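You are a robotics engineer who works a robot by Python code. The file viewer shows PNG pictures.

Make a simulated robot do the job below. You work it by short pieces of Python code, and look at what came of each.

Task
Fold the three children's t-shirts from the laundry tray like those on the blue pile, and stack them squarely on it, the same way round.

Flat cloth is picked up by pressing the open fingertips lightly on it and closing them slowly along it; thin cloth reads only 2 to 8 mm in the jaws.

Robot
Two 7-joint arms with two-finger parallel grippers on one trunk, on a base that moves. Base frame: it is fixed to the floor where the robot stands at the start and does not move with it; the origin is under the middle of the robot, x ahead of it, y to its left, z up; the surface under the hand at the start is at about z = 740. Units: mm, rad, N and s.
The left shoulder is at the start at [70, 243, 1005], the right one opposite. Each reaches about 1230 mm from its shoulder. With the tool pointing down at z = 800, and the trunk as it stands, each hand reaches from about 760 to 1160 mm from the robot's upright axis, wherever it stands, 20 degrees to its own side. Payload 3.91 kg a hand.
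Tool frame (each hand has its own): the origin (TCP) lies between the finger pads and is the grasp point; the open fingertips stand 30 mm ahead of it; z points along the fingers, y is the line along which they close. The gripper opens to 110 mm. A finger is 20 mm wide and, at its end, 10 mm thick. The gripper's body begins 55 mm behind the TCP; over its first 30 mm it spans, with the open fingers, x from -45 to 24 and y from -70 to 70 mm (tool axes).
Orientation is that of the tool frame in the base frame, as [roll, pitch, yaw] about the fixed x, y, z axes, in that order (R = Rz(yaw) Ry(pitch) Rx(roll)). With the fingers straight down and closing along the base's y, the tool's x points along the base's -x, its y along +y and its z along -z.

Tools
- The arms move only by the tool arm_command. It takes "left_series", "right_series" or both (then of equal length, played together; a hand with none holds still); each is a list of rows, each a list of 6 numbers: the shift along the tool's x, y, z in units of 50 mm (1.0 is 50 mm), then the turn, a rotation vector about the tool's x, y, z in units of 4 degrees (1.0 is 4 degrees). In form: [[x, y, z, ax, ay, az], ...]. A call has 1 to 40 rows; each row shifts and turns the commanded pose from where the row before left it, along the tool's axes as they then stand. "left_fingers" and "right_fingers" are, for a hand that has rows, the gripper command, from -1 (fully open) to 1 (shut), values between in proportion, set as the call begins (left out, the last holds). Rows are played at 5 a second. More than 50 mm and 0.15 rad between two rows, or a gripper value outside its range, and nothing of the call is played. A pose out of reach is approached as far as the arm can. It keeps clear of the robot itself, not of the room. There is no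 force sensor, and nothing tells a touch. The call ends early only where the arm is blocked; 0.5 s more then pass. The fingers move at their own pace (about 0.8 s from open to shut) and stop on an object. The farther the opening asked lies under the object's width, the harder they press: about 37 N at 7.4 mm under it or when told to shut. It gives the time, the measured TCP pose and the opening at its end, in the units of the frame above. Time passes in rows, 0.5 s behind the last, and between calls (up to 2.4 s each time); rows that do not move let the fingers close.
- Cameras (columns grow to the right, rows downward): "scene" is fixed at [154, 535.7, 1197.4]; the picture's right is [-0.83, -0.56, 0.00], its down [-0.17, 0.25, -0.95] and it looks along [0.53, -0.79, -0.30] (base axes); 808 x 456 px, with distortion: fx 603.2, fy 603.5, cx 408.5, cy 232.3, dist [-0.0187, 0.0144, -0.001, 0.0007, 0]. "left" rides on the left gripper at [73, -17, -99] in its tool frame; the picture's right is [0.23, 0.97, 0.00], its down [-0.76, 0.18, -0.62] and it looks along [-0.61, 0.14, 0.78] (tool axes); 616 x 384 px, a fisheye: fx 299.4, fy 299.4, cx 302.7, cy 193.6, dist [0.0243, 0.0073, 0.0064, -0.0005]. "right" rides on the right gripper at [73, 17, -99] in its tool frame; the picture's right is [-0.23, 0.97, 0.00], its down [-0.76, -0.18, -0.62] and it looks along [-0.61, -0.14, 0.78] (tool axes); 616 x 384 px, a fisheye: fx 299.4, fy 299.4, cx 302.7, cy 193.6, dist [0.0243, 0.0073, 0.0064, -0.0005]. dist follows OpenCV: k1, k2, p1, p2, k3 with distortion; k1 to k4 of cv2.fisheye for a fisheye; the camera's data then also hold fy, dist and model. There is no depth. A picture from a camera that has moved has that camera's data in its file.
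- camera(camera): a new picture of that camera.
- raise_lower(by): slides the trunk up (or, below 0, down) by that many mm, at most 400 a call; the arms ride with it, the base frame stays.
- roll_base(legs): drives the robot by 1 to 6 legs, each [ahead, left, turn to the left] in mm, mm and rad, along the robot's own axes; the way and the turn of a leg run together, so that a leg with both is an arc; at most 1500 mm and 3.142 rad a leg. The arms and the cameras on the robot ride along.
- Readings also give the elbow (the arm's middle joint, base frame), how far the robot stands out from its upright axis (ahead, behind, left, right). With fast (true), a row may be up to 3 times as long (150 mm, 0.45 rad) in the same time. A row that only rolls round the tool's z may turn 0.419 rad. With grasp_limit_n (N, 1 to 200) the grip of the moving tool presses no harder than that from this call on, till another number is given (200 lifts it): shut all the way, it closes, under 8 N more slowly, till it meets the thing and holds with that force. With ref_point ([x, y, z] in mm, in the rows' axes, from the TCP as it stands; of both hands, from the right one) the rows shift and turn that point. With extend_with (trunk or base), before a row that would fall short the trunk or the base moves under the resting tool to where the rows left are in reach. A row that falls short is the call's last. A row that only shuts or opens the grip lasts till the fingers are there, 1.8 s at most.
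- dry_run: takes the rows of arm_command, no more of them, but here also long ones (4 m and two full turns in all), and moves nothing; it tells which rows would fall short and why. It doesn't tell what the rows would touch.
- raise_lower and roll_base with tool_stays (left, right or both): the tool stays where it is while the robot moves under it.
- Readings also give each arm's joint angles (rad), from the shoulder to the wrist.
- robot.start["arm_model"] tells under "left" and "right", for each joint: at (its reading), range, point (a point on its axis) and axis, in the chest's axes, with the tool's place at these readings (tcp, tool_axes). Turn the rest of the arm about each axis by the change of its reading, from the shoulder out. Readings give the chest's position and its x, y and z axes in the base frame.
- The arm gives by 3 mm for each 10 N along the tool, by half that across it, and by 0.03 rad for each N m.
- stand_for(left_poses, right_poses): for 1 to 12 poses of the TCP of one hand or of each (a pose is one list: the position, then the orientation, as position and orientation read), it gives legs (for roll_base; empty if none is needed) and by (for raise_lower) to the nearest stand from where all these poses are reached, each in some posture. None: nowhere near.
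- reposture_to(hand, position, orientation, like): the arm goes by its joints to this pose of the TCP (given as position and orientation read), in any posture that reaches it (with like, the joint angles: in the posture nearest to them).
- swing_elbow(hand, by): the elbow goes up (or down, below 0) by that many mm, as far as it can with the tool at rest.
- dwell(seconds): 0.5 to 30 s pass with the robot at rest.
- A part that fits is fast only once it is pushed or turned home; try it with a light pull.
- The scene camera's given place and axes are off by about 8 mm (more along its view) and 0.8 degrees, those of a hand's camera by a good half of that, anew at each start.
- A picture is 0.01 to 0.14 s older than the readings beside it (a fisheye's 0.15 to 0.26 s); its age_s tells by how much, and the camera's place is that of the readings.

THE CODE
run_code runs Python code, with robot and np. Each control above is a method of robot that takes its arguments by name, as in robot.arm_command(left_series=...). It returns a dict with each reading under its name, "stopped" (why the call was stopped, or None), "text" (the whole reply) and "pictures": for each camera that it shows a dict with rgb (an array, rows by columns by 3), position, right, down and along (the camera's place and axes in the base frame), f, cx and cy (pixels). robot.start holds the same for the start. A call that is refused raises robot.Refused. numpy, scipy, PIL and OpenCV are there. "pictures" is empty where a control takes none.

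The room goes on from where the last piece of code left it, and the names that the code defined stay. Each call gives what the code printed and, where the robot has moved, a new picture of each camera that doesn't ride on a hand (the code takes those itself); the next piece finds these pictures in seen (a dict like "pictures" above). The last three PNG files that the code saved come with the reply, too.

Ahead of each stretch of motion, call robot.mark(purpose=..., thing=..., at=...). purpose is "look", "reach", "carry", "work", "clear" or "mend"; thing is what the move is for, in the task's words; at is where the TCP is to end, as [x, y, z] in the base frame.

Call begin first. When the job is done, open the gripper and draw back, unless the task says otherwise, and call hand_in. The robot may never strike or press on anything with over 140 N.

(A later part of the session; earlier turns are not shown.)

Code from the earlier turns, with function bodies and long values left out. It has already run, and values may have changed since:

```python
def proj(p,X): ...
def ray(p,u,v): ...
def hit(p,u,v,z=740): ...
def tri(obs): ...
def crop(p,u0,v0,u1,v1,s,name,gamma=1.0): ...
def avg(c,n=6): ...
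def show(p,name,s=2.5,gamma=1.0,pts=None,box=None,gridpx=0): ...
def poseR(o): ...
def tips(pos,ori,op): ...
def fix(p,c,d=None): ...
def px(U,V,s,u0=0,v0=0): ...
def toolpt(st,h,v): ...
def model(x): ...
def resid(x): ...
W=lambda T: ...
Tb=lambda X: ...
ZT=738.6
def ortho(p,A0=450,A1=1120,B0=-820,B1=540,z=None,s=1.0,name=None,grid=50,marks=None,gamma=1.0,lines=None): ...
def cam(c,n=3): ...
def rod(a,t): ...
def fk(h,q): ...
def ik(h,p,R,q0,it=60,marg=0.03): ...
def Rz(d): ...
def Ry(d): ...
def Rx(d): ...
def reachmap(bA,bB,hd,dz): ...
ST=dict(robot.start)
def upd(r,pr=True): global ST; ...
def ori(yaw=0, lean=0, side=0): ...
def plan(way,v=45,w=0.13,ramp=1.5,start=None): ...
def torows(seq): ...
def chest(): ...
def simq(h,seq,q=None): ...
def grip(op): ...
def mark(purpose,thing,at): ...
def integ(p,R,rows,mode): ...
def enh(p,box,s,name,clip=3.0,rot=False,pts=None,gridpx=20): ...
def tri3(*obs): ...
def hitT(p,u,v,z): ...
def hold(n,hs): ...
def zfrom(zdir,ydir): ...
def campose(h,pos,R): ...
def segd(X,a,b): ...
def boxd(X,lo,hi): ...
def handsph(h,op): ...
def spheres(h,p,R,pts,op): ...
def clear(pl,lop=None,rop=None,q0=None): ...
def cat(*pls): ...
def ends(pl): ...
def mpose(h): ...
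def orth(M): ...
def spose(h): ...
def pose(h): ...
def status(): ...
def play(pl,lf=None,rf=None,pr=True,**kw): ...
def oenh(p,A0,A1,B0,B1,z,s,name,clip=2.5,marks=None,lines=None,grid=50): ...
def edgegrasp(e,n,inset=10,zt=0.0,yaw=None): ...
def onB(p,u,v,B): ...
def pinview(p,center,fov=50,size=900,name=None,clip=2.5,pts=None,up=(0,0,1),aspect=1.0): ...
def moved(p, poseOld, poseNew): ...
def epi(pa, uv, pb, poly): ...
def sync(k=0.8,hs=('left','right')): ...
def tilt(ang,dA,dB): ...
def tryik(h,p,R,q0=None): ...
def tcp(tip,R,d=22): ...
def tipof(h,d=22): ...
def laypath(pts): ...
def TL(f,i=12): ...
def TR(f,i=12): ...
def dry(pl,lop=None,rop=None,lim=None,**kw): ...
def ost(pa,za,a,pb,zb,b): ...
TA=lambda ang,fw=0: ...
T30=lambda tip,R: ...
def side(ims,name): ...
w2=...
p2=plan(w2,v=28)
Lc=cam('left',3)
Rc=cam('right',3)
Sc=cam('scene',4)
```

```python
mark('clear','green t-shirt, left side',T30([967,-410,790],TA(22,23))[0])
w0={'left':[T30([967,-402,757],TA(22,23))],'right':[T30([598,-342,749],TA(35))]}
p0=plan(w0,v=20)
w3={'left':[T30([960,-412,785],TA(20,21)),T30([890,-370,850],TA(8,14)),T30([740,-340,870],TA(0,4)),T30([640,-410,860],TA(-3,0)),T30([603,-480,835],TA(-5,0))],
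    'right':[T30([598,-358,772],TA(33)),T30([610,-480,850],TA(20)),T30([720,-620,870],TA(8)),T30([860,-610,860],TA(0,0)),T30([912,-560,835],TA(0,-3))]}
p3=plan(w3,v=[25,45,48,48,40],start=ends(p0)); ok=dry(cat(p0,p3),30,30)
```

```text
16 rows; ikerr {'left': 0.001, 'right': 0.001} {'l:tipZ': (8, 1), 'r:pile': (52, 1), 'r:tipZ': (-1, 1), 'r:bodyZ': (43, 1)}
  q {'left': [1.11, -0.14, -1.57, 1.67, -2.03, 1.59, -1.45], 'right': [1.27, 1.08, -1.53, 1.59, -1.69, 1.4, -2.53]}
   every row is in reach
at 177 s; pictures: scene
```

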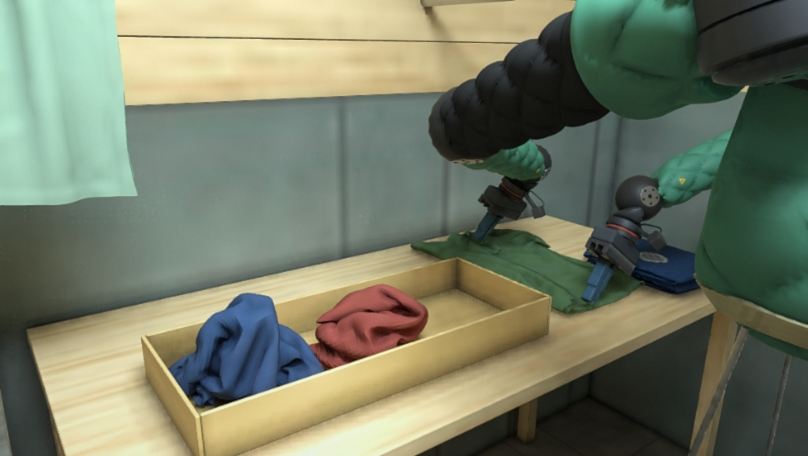

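```python
p3=plan(w3,v=[22,45,48,48,40]); assert dry(cat(hold(2,['left','right']),p3),24,16)
mark('reach','green t-shirt, right sleeve and right hem corner',T30([912,-560,835],TA(0,-3))[0])
play(cat(hold(2,['left','right']),p3),lf=24,rf=16)
Lc=cam('left',4); Rc=cam('right',4)
enh(Lc,(0,0,616,300),2,'l.png',2.0,gridpx=40); enh(Rc,(0,0,616,300),2,'r.png',2.0,gridpx=40)
side([oenh(Lc,520,840,-580,-220,4,1.7,None),oenh(Rc,780,1100,-620,-220,4,1.7,None)],'o.png')
```

```text
17 rows; ikerr {'left': 0.001, 'right': 0.0} {'l:tipZ': (14, 1), 'r:pile': (53, 1), 'r:tipZ': (4, 1), 'r:bodyZ': (45, 1)}
  q {'left': [1.11, -0.14, -1.57, 1.67, -2.03, 1.59, -1.45], 'right': [1.27, 1.08, -1.53, 1.59, -1.69, 1.4, -2.53]}
   every row is in reach
t 182.4 stopped None
  left [ 602.7 -480.7  865.5] dev [-0.3 -3.3  0.6] [-0.1 -0.2 -0.1] open 23.9 elbow [ 621.   40. 1011.] q [ 1.09 -0.14 -1.55  1.69 -2.06  1.62 -1.45]
  right [ 913.9 -556.9  867.2] dev [0.4 3.1 2.2] [-0.  -0.1  0. ] open 16.2 elbow [ 499. -812. 1178.] q [ 1.29  1.1  -1.54  1.63 -1.7   1.4  -2.51]
at 182 s; pictures: scene, l.png, r.png, o.png
```

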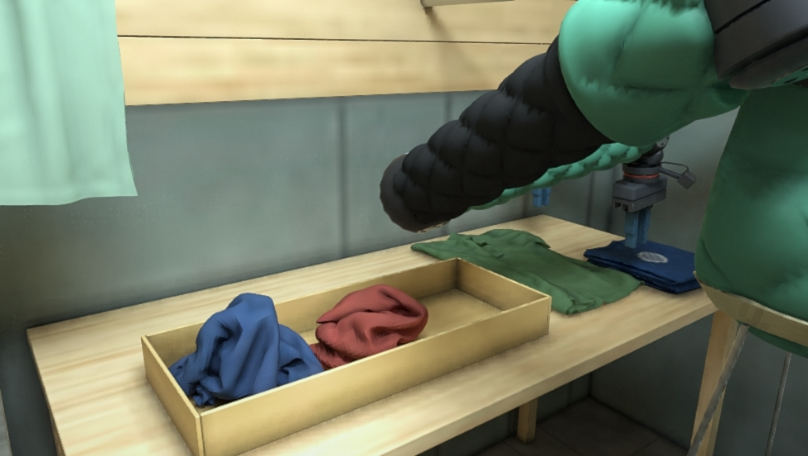

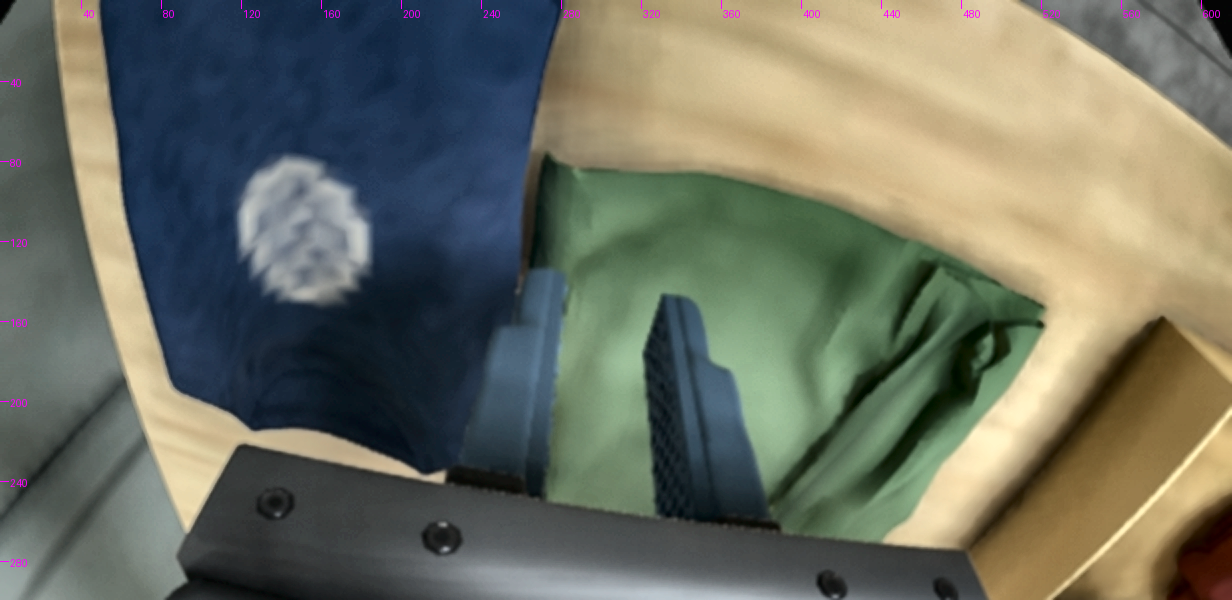

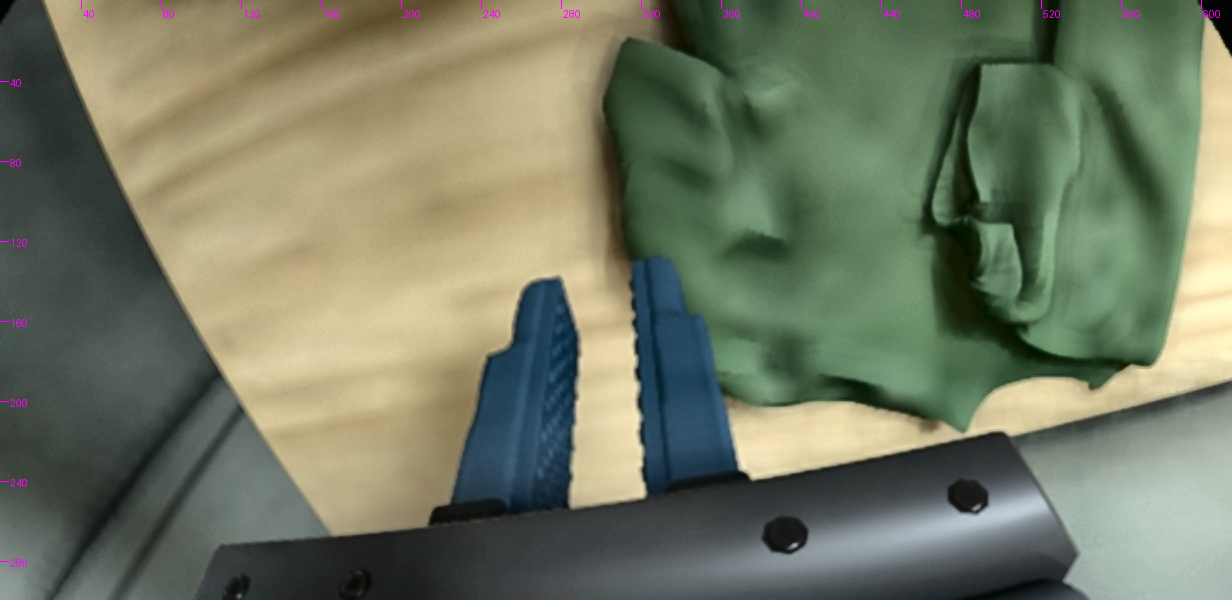

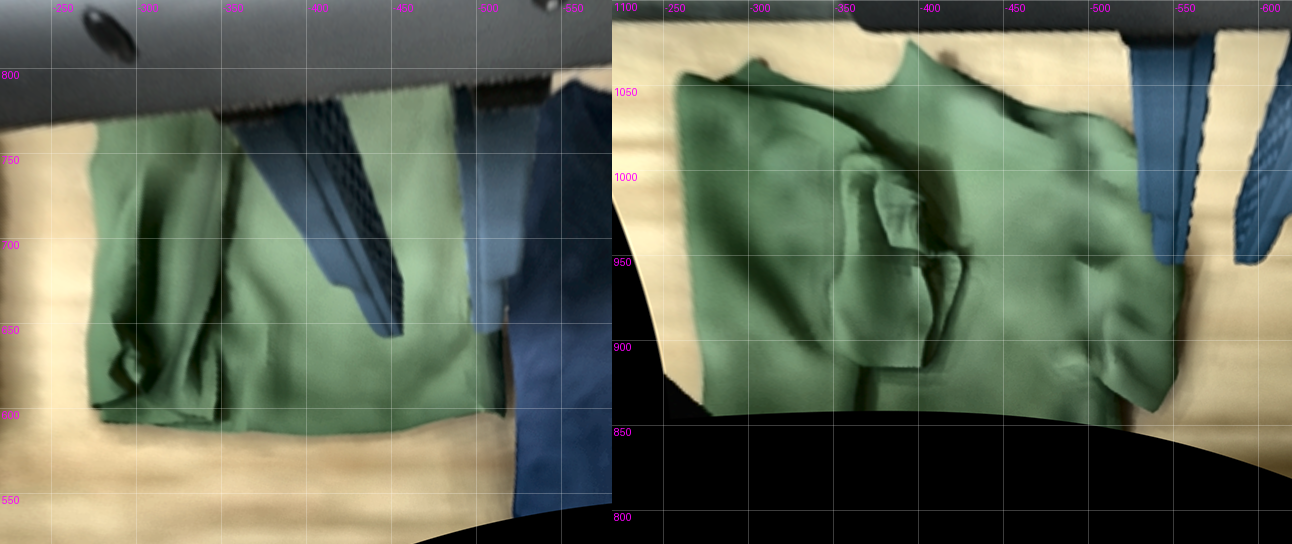

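```python
sync()
RL0=TA(-9); tL0=np.array([607,-493,ZT+3.5]); RR0=TA(0,0); tR0=np.array([952,-547,ZT+1.0])
way={'left':[T30([606,-490,785],RL0),T30([607,-493,760],RL0),T30(tL0,RL0)],'right':[T30([946,-548,790],RR0),T30([952,-547,762],RR0),T30(tR0,RR0)]}
p1=plan(way,v=[35,25,16]); assert dry(p1,24,38)
mark('reach','green t-shirt, right sleeve and right hem corner',T30(tR0,RR0)[0])
play(p1,lf=24,rf=38)
Lc=cam('left',3); Rc=cam('right',3)
side([enh(Lc,(200,40,400,240),3,None,2.0),enh(Rc,(200,40,400,240),3,None,2.0)],'l.png')
```

```text
6 rows; ikerr {'left': 0.001, 'right': 0.0} {'l:pile': (-4, 6), 'l:tipZ': (0, 6), 'r:tipZ': (0, 6)}
  q {'left': [0.99, -0.13, -1.62, 1.58, -2.15, 1.45, -1.52], 'right': [1.19, 0.98, -1.57, 1.44, -1.75, 1.24, -2.55]}
   every row is in reach
t 184.0 stopped None
  left [ 604.2 -488.8  775.3] dev [-2.8 -0.5  3.6] [-0.  -0.   0.1] open 23.3 elbow [598.  51. 970.] q [ 1.   -0.13 -1.62  1.6  -2.15  1.45 -1.5 ]
  right [ 954.  -547.   774.3] dev [2.  0.  4.7] [ 0.2 -0.2  0. ] open 38.1 elbow [ 532. -778. 1133.] q [ 1.19  0.99 -1.55  1.46 -1.76  1.24 -2.55]
at 184 s; pictures: scene, l.png
```

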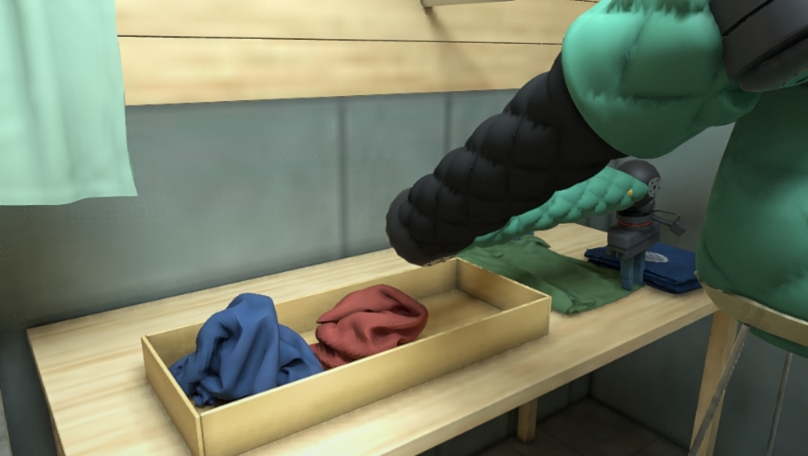

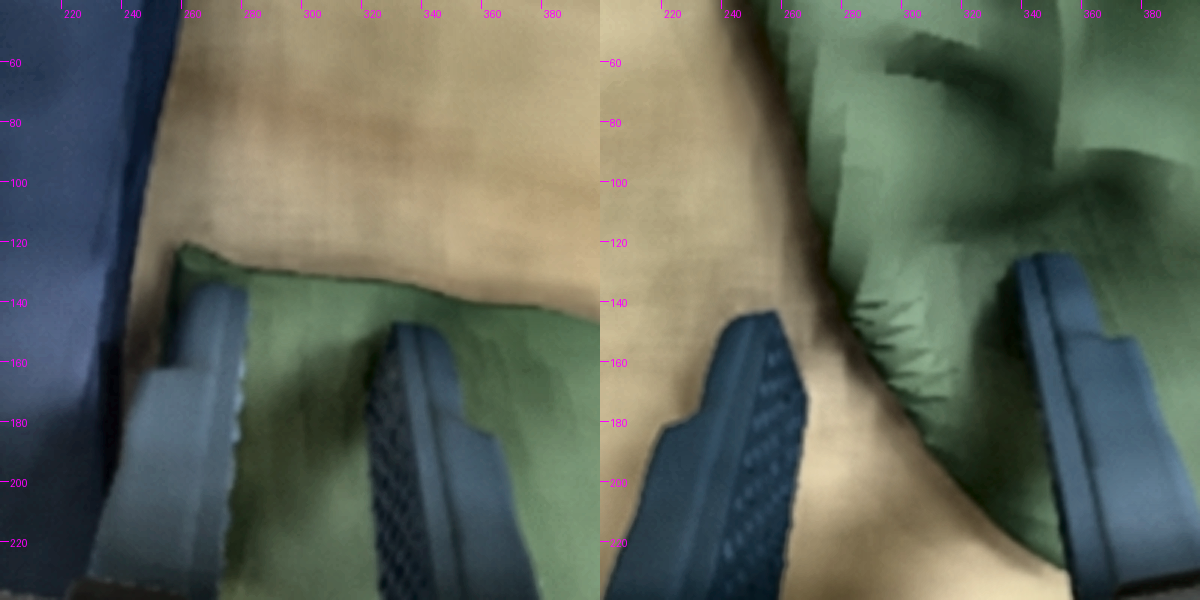

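```python
mark('work','green t-shirt, pinch the right side',T30(tR0,RR0)[0])
play(hold(2,['left','right']),lf=0,rf=0)
Lc=cam('left',3); Rc=cam('right',3)
side([enh(Lc,(200,40,400,240),3,None,2.0),enh(Rc,(200,40,400,240),3,None,2.0)],'l.png')
```

```text
t 185.4 stopped None
  left [ 605.9 -488.2  773.1] dev [-1.1  0.1  1.4] [ 0.   0.1 -0.1] open 0.0 elbow [598.  48. 966.] q [ 1.   -0.13 -1.62  1.6  -2.15  1.45 -1.51]
  right [ 952.5 -545.8  774.1] dev [0.5 1.2 4.5] [0.1 0.1 0.1] open 2.6 elbow [ 532. -779. 1135.] q [ 1.19  0.99 -1.55  1.46 -1.76  1.25 -2.55]
at 185 s; pictures: scene, l.png
```

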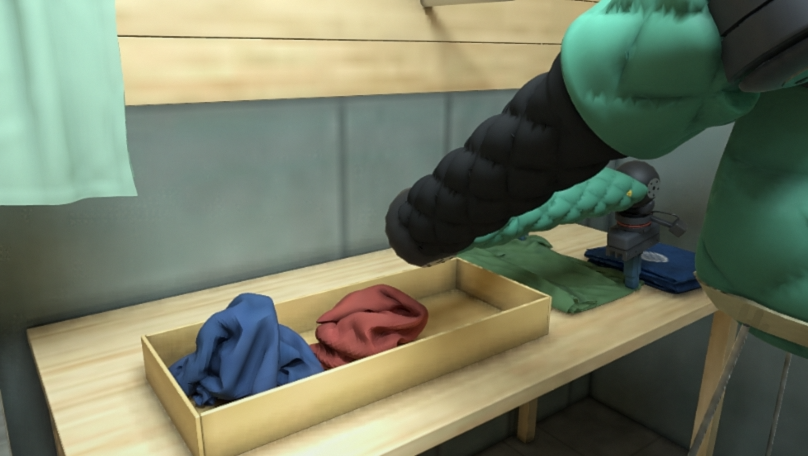

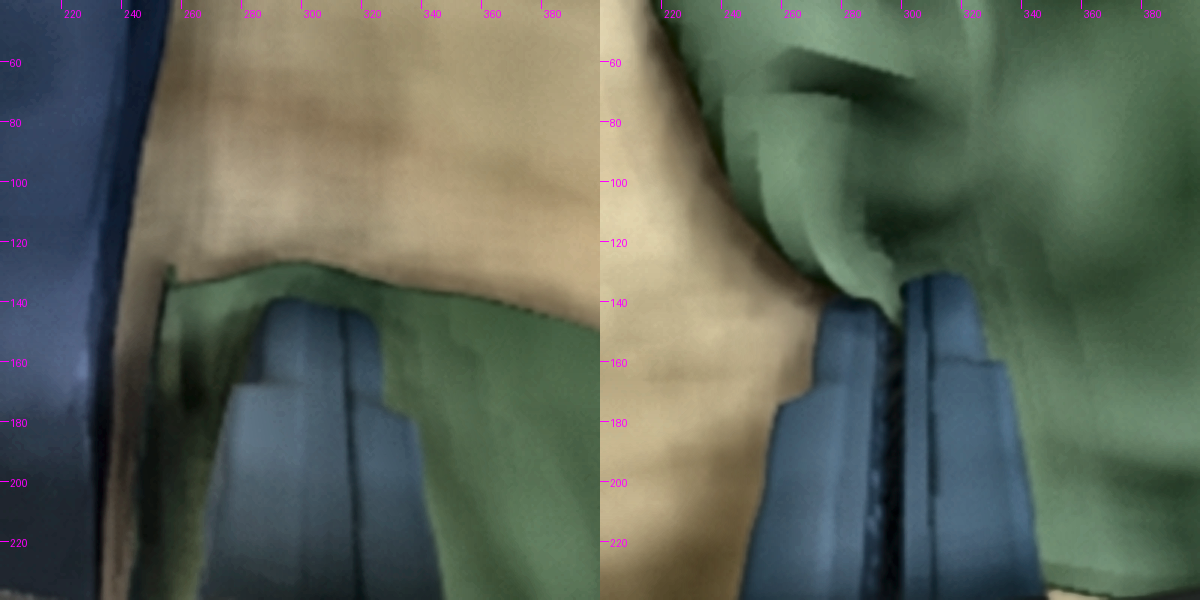

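```python
print([hitT(Lc,u,v,ZT+z).round(1).tolist() for u,v,z in((256,129,4),(262,134,3),(275,132,3),(297,127,2),(330,135,2),(239,125,1),(246,70,1),(236,100,28))])
sync(hs=('left',))
RL0=ori(-55); tL0=np.array([603,-494,ZT+1.2])
p1=plan({'left':[T30([605,-491,757],TA(-7)),T30([603,-492,764],ori(-28)),T30([603,-494,757],RL0),T30(tL0,RL0)]},v=[16,20,20,14],w=0.14); print(dry(p1,36,3))
```

```text
[[598.4, -517.6, 742.6], [600.8, -514.3, 741.6], [597.7, -507.9, 741.6], [592.3, -497.7, 740.6], [591.6, -480.8, 740.6], [600.2, -527.7, 739.6], [570.1, -528.1, 739.6], [574.9, -522.3, 766.6]]
11 rows; ikerr {'left': 0.001, 'right': 0.001} {'l:pile': (-9, 11), 'l:tipZ': (1, 11)}
  q {'left': [1.14, -0.21, -1.76, 1.51, -1.99, 1.46, -2.41]}
   every row is in reach
True
at 185 s; pictures: scene
```

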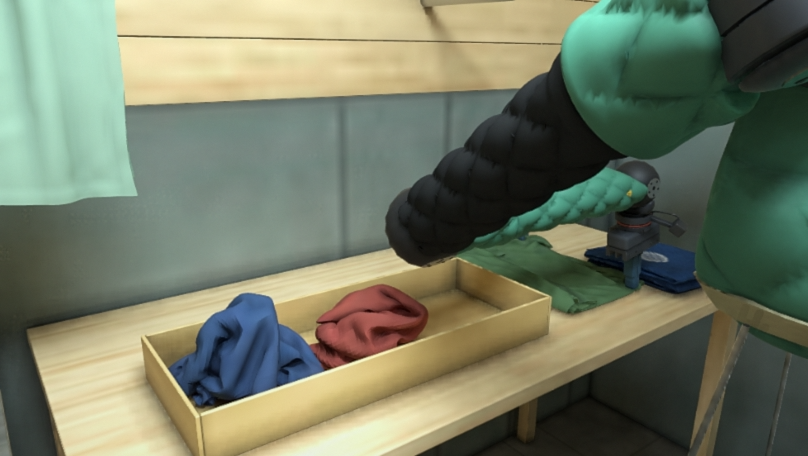

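```python
mark('mend','green t-shirt, right hem corner',T30(tL0,RL0)[0])
play(p1,lf=36)
L1=cam('left',3)
a=enh(L1,(200,40,400,240),3,'l.png',2.0)
```

```text
t 187.9 stopped None
  left [ 605.5 -492.2  772.3] dev [2.5 1.8 2.5] [ 0.1  0.1 -0.2] open 36.1 elbow [ 630.    8. 1035.] q [ 1.15 -0.21 -1.76  1.53 -1.98  1.46 -2.4 ]
  right [ 952.4 -546.   774.2] dev [0.4 1.  4.6] [0.1 0.  0.1] open 2.6 elbow [ 531. -776. 1135.] q [ 1.19  0.99 -1.55  1.47 -1.76  1.25 -2.55]
at 188 s; pictures: scene, l.png
```

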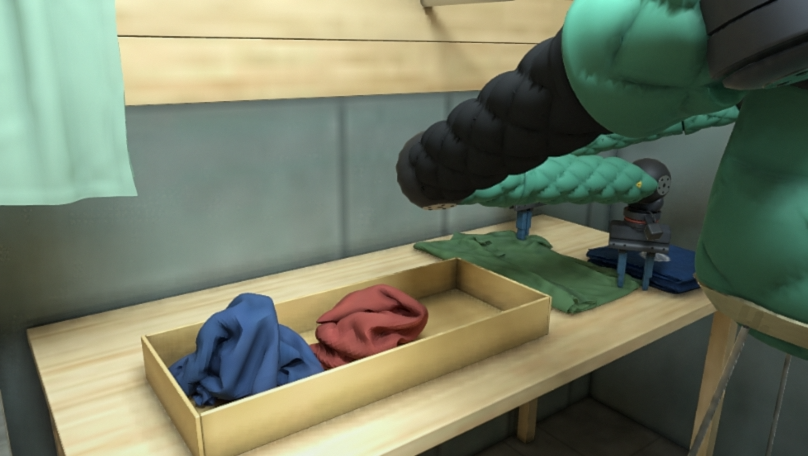

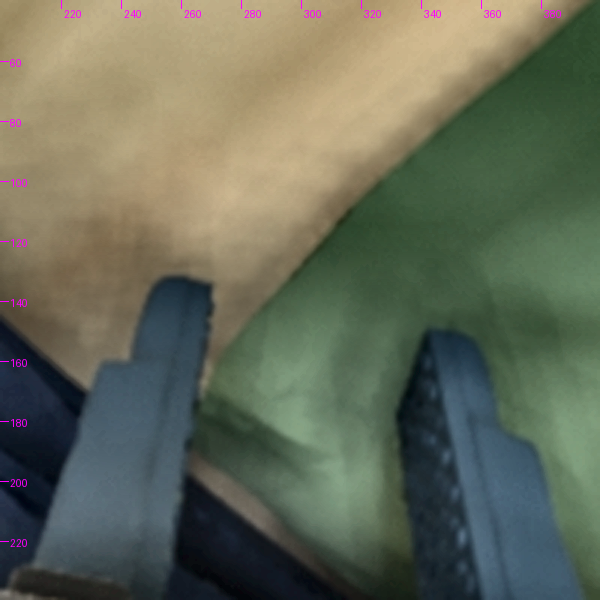

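```python
mark('work','green t-shirt, pinch the right hem corner',T30(tL0,RL0)[0])
play(hold(2,['left']),lf=0)
L1=cam('left',3); enh(L1,(200,40,400,240),3,'l0.png',2.0)
w2={'left':[T30([604,-492,757],ori(-45)),T30([606,-480,775],ori(-15)),T30([608,-455,778],ori(15,0,-12)),T30([610,-432,764],ori(42,0,-25)),T30([610,-424,756],ori(50,0,-30))],
    'right':[T30([953,-545,770],TA(0,2)),T30([955,-510,810],TA(-5,4)),T30([957,-455,820],TA(-12,5)),T30([958,-400,795],TA(-20,6)),T30([958,-385,772],TA(-26,6))]}
p2=plan(w2,v=26); ok=dry(p2,3,3)
if ok and ST['left_opening']>1.5:
    mark('work','green t-shirt, fold the right side over',T30([958,-385,772],TA(-26,6))[0])
    play(p2)
    Lc=cam('left',3); Rc=cam('right',3)
    enh(Lc,(0,0,616,300),2,'l.png',2.0,gridpx=40); enh(Rc,(0,0,616,300),2,'r.png',2.0,gridpx=40)
    side([oenh(Lc,520,840,-580,-220,6,1.7,None),oenh(Rc,780,1100,-620,-220,10,1.7,None)],'o.png')
```

```text
t 189.7 stopped None
  left [ 606.4 -493.4  773.1] dev [3.4 0.6 3.3] [-0.  -0.2  0. ] open 2.8 elbow [ 632.    4. 1036.] q [ 1.16 -0.21 -1.76  1.53 -1.99  1.46 -2.4 ]
  right [ 952.5 -546.   774.1] dev [0.5 1.  4.5] [0.1 0.  0.1] open 2.6 elbow [ 531. -776. 1135.] q [ 1.19  0.99 -1.55  1.47 -1.76  1.25 -2.55]
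17 rows; ikerr {'left': 0.001, 'right': 0.001} {'l:tray': (-2, 17), 'l:pile': (2, 1), 'l:tipZ': (8, 1), 'l:bodyZ': (59, 17), 'r:tipZ': (12, 1)}
  q {'left': [0.83, 0.07, -1.57, 1.89, -2.73, 1.44, -0.61], 'right': [1.29, 0.7, -1.7, 1.53, -2.12, 1.59, -2.12]}
   every row is in reach
   TOO CLOSE {'l:tray': -2}
at 190 s; pictures: scene, l0.png
```

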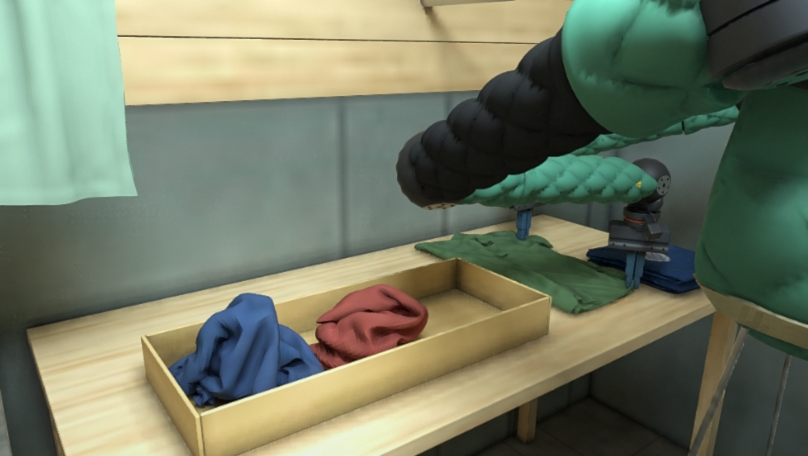

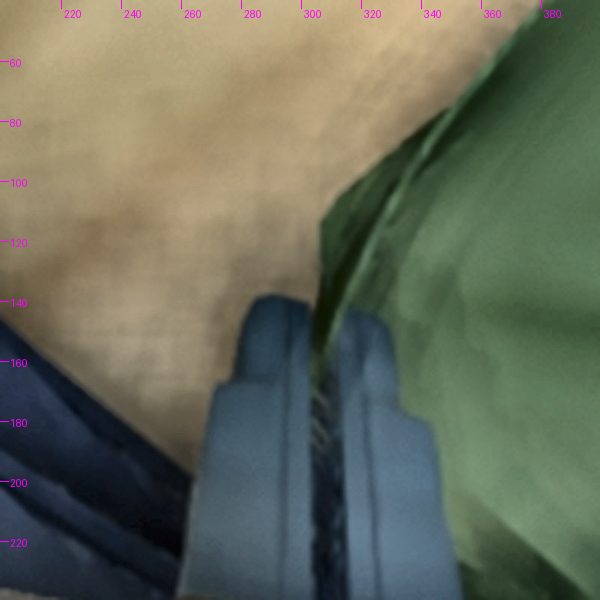

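```python
w2={'left':[T30([604,-492,757],ori(-45)),T30([605,-480,772],ori(-20)),T30([606,-458,776],ori(8,0,-4)),T30([606,-438,764],ori(32,0,-10)),T30([606,-430,757],ori(42,0,-14))],
    'right':[T30([953,-545,770],TA(0,2)),T30([955,-510,810],TA(-5,4)),T30([957,-455,820],TA(-12,5)),T30([958,-400,795],TA(-20,6)),T30([958,-385,772],TA(-26,6))]}
p2=plan(w2,v=26); ok=dry(p2,3,3,lim={'tray':25})
if ok:
    mark('work','green t-shirt, fold the right side over',T30([958,-385,772],TA(-26,6))[0])
    play(p2)
    Lc=cam('left',3); Rc=cam('right',3)
    enh(Lc,(0,0,616,300),2,'l.png',2.0,gridpx=40); enh(Rc,(0,0,616,300),2,'r.png',2.0,gridpx=40)
    side([oenh(Lc,520,840,-580,-220,6,1.7,None),oenh(Rc,780,1100,-620,-220,10,1.7,None)],'o.png')
```

```text
15 rows; ikerr {'left': 0.001, 'right': 0.001} {'l:tray': (38, 15), 'l:pile': (2, 1), 'l:tipZ': (8, 1), 'r:tipZ': (12, 1)}
  q {'left': [0.92, 0.0, -1.56, 1.79, -2.39, 1.53, -0.77], 'right': [1.29, 0.7, -1.7, 1.53, -2.12, 1.59, -2.12]}
   every row is in reach
t 193.2 stopped None
  left [ 600.9 -423.5  785.2] dev [-0.2  1.1 -0.9] [ 0.1 -0.1 -0.1] open 2.4 elbow [573. 111. 922.] q [ 0.91 -0.   -1.56  1.8  -2.4   1.55 -0.77]
  right [ 956.1 -373.3  800. ] dev [ 1.1 -1.4  1.2] [-0.1 -0.2 -0.1] open 2.6 elbow [ 632. -662. 1132.] q [ 1.3   0.72 -1.7   1.56 -2.12  1.6  -2.1 ]
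at 193 s; pictures: scene, l.png, r.png, o.png
```

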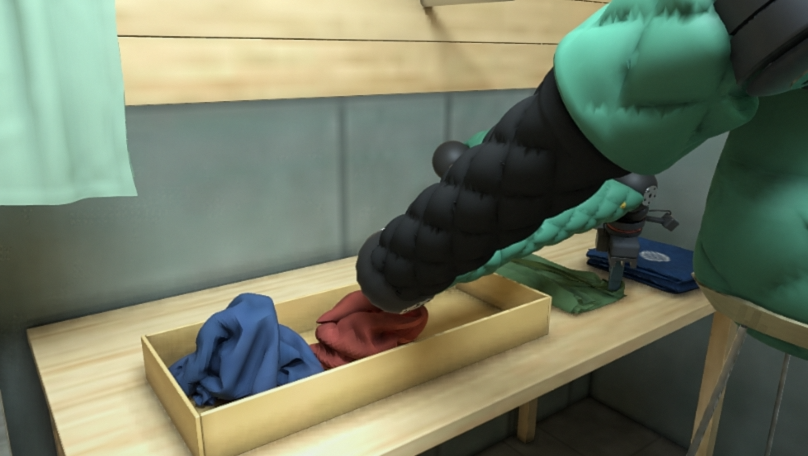

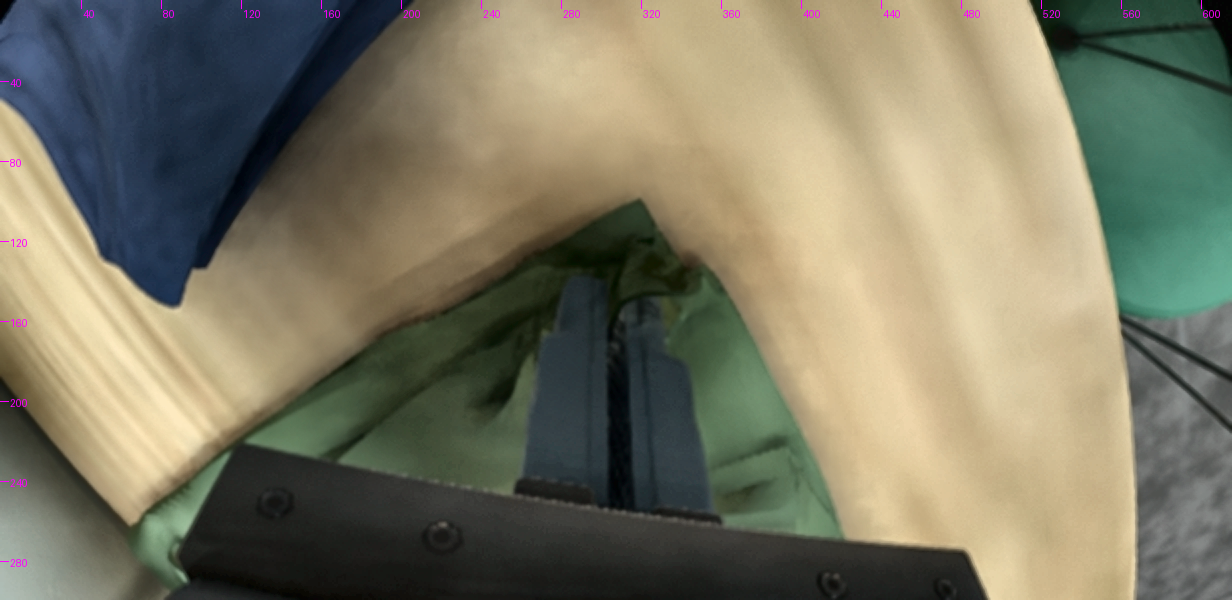

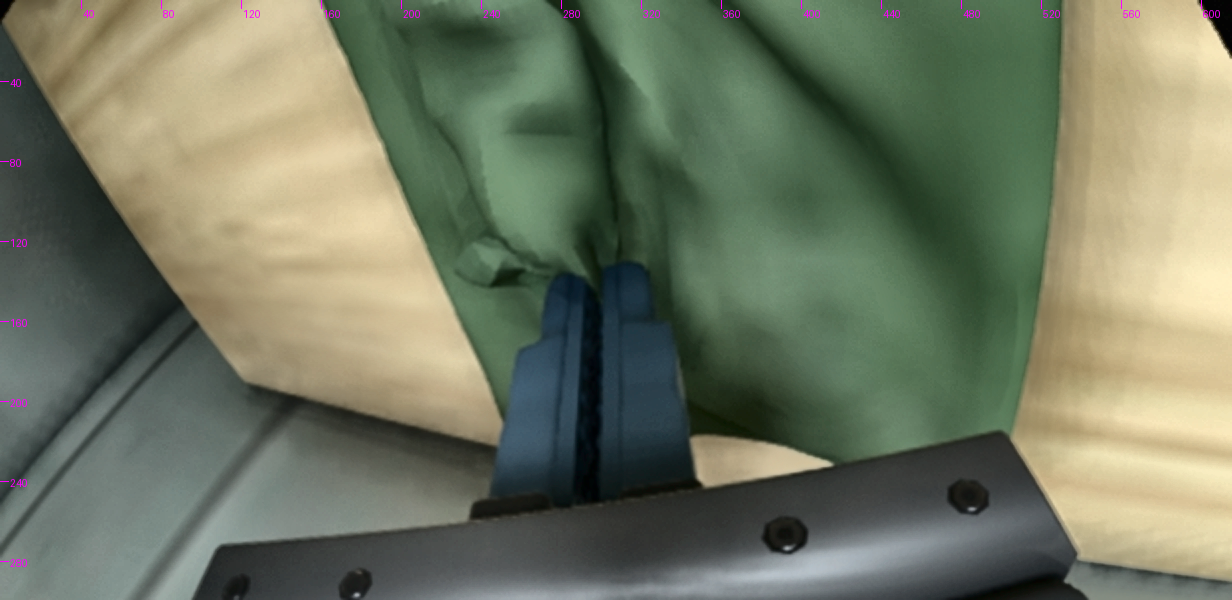

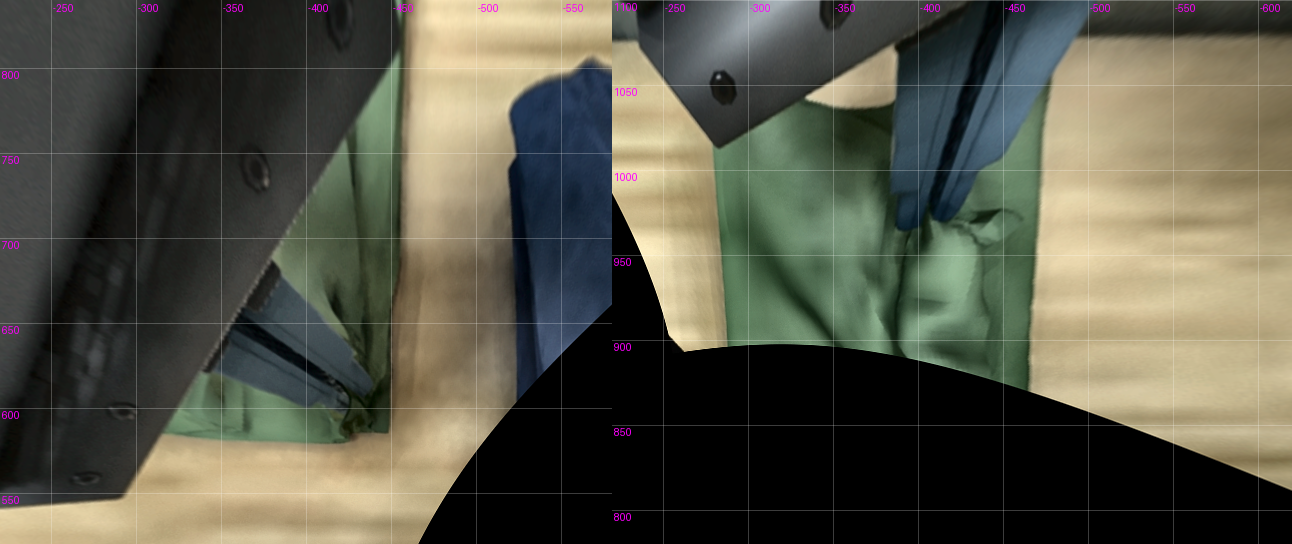

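```python
print(Tb(Lc['position']),Tb(Rc['position']))
for (u,v) in((66,261),(120,217),(195,163)):
    print([hitT(Lc,u,v,ZT+z).round(0).tolist() for z in(2,8,14,20)])
for (u,v) in((250,208),(215,125),(165,10),(505,215),(527,100)):
    print([hitT(Rc,u,v,ZT+z).round(0).tolist() for z in(2,8,14,20)])
enh(Lc,(40,170,200,310),6,'l.png',2.5,gridpx=10)
Sc=cam('scene',3); enh(Sc,(480,230,660,330),6,'s.png',2.5,gridpx=10)
```

```text
[ 536.546 -470.152  886.625] [ 873.435 -315.844  872.015]
[[1073.0, -462.0, 741.0], [1051.0, -462.0, 747.0], [1029.0, -462.0, 753.0], [1007.0, -463.0, 759.0]]
[[815.0, -458.0, 741.0], [803.0, -459.0, 747.0], [792.0, -459.0, 753.0], [780.0, -460.0, 759.0]]
[[684.0, -456.0, 741.0], [678.0, -456.0, 747.0], [671.0, -457.0, 753.0], [665.0, -457.0, 759.0]]
[[1064.0, -489.0, 741.0], [1055.0, -481.0, 747.0], [1046.0, -473.0, 753.0], [1038.0, -465.0, 759.0]]
[[967.0, -479.0, 741.0], [963.0, -471.0, 747.0], [959.0, -464.0, 753.0], [954.0, -456.0, 759.0]]
[[877.0, -475.0, 741.0], [877.0, -467.0, 747.0], [877.0, -460.0, 753.0], [876.0, -453.0, 759.0]]
[[1021.0, -277.0, 741.0], [1014.0, -279.0, 747.0], [1008.0, -281.0, 753.0], [1001.0, -283.0, 759.0]]
[[942.0, -283.0, 741.0], [939.0, -284.0, 747.0], [936.0, -286.0, 753.0], [933.0, -287.0, 759.0]]
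at 193 s; pictures: l.png, s.png
```

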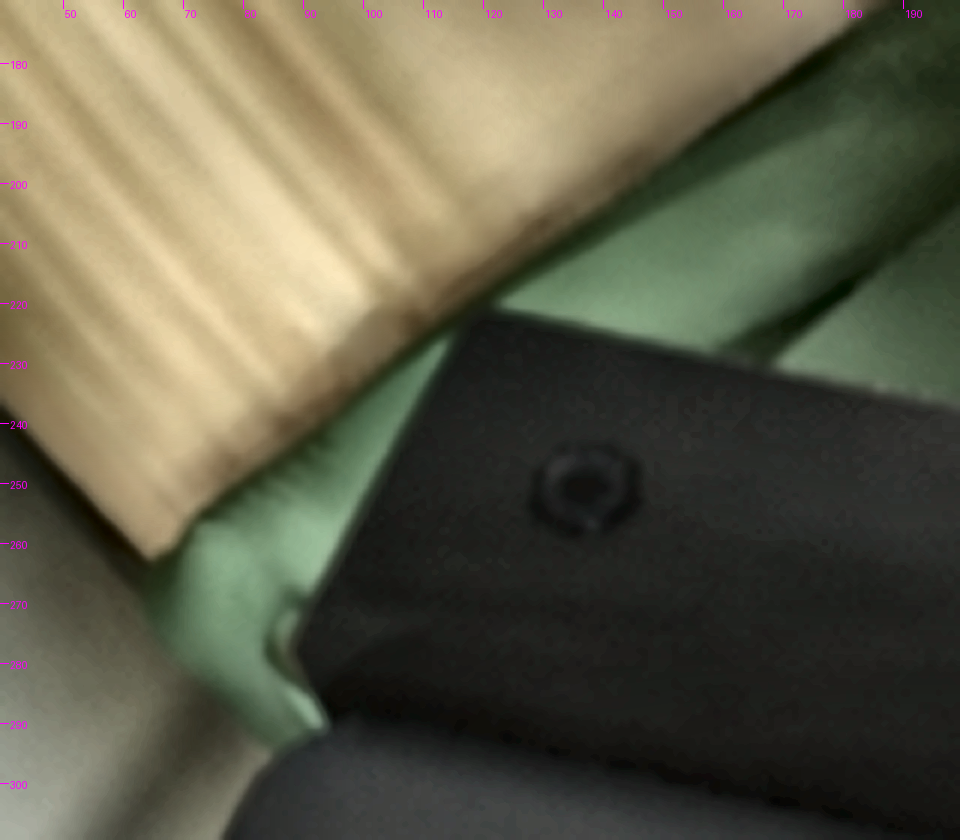

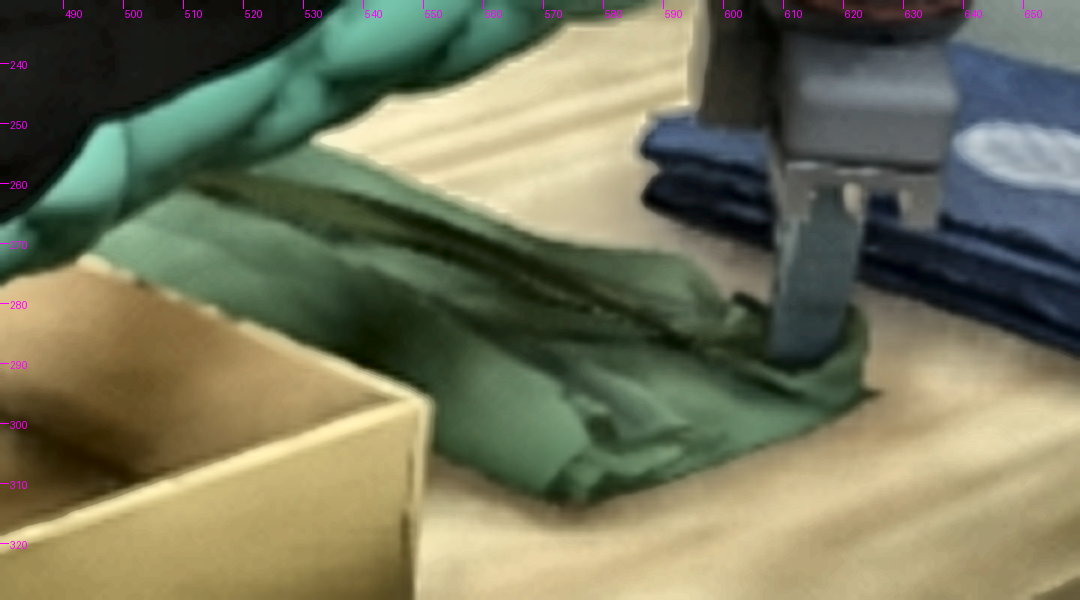

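```python
w3={'left':[T30([604,-424,778],ori(40,0,-12)),T30([630,-380,850],ori(15,0,-3)),T30([690,-330,900],ori(-15,-4,0))],
    'right':[T30([957,-374,795],TA(-24,6)),T30([950,-400,860],TA(-8,4)),T30([950,-440,900],TA(5,0))]}
p3=cat(hold(2,['left','right']),plan(w3,v=[22,42,42])); assert dry(p3,24,24,lim={'tray':20})
mark('clear','green t-shirt, right side',T30([950,-440,900],TA(5,0))[0])
play(p3,lf=26,rf=26)
Lc=cam('left',4); Rc=cam('right',4)
enh(Lc,(0,0,616,300),2,'l.png',2.0,gridpx=40); enh(Rc,(0,0,616,300),2,'r.png',2.0,gridpx=40)
side([oenh(Lc,540,900,-540,-220,8,2,None),oenh(Rc,740,1100,-540,-220,10,2,None)],'o.png')
```

```text
13 rows; ikerr {'left': 0.001, 'right': 0.0} {'l:tray': (34, 1), 'l:tipZ': (14, 1), 'r:tipZ': (24, 1)}
  q {'left': [1.22, 0.08, -1.47, 1.76, -1.84, 1.71, -1.85], 'right': [1.32, 0.96, -1.46, 1.62, -1.66, 1.42, -2.41]}
   every row is in reach
t 197.0 stopped None
  left [ 693.8 -330.7  927.5] dev [ 1.8 -0.1 -2.4] [-0.1  0.1 -0.2] open 25.8 elbow [ 651.  165. 1071.] q [ 1.22  0.09 -1.47  1.77 -1.84  1.72 -1.84]
  right [ 953.1 -444.7  928.3] dev [ 3.1 -2.1 -1.6] [ 0.  -0.3 -0.1] open 25.5 elbow [ 554. -770. 1174.] q [ 1.32  0.98 -1.45  1.64 -1.66  1.42 -2.4 ]
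at 197 s; pictures: scene, l.png, r.png, o.png
```

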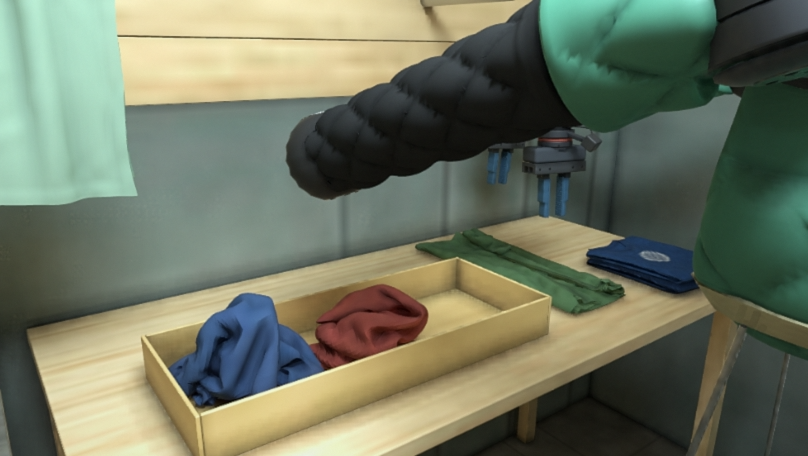

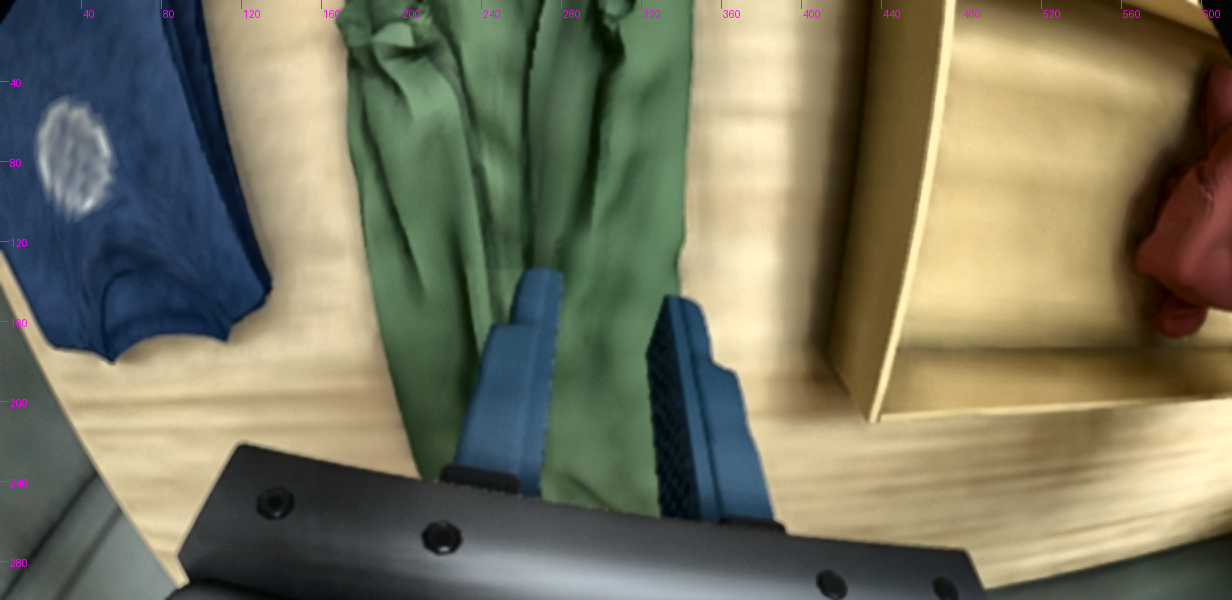

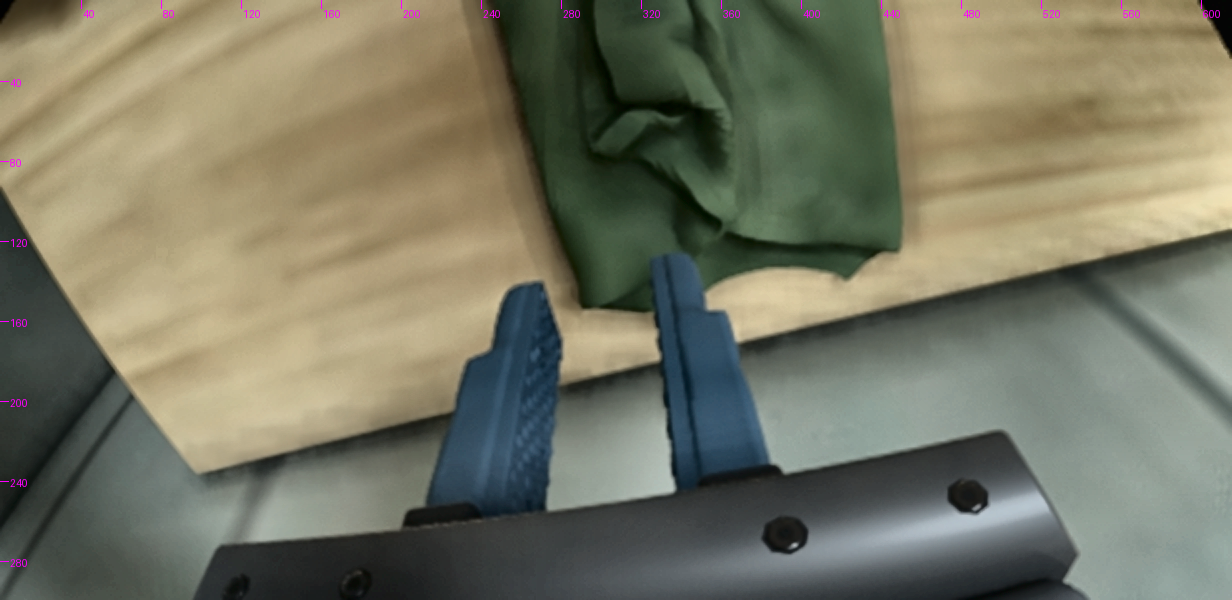

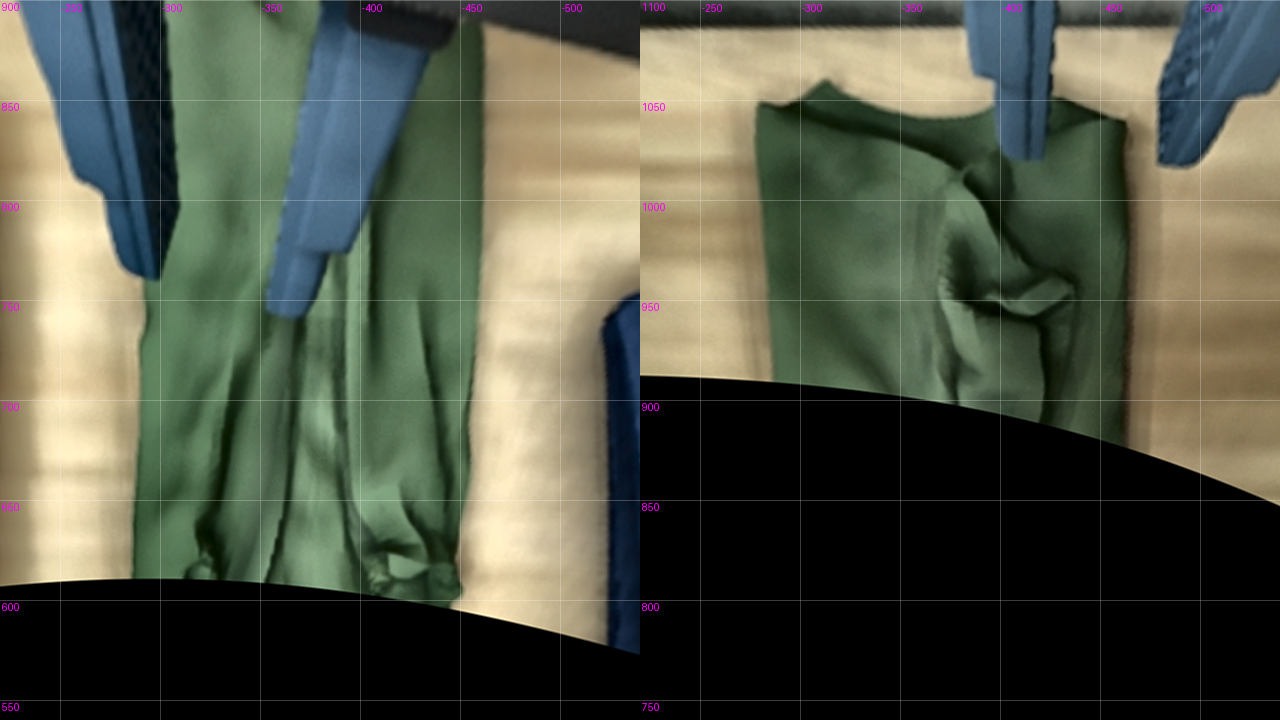

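```python
Lc=cam('left',8); Sc=cam('scene',8)
enh(Lc,(155,0,355,110),6,'l.png',3,gridpx=10)
enh(Sc,(520,255,640,325),10,'s.png',3,gridpx=10)
enh(Sc,(405,215,535,285),9,'s2.png',3,gridpx=10)
print(Tb(Lc['position']))
```

```text
[ 619.865 -326.719 1033.384]
at 197 s; pictures: l.png, s.png, s2.png
```

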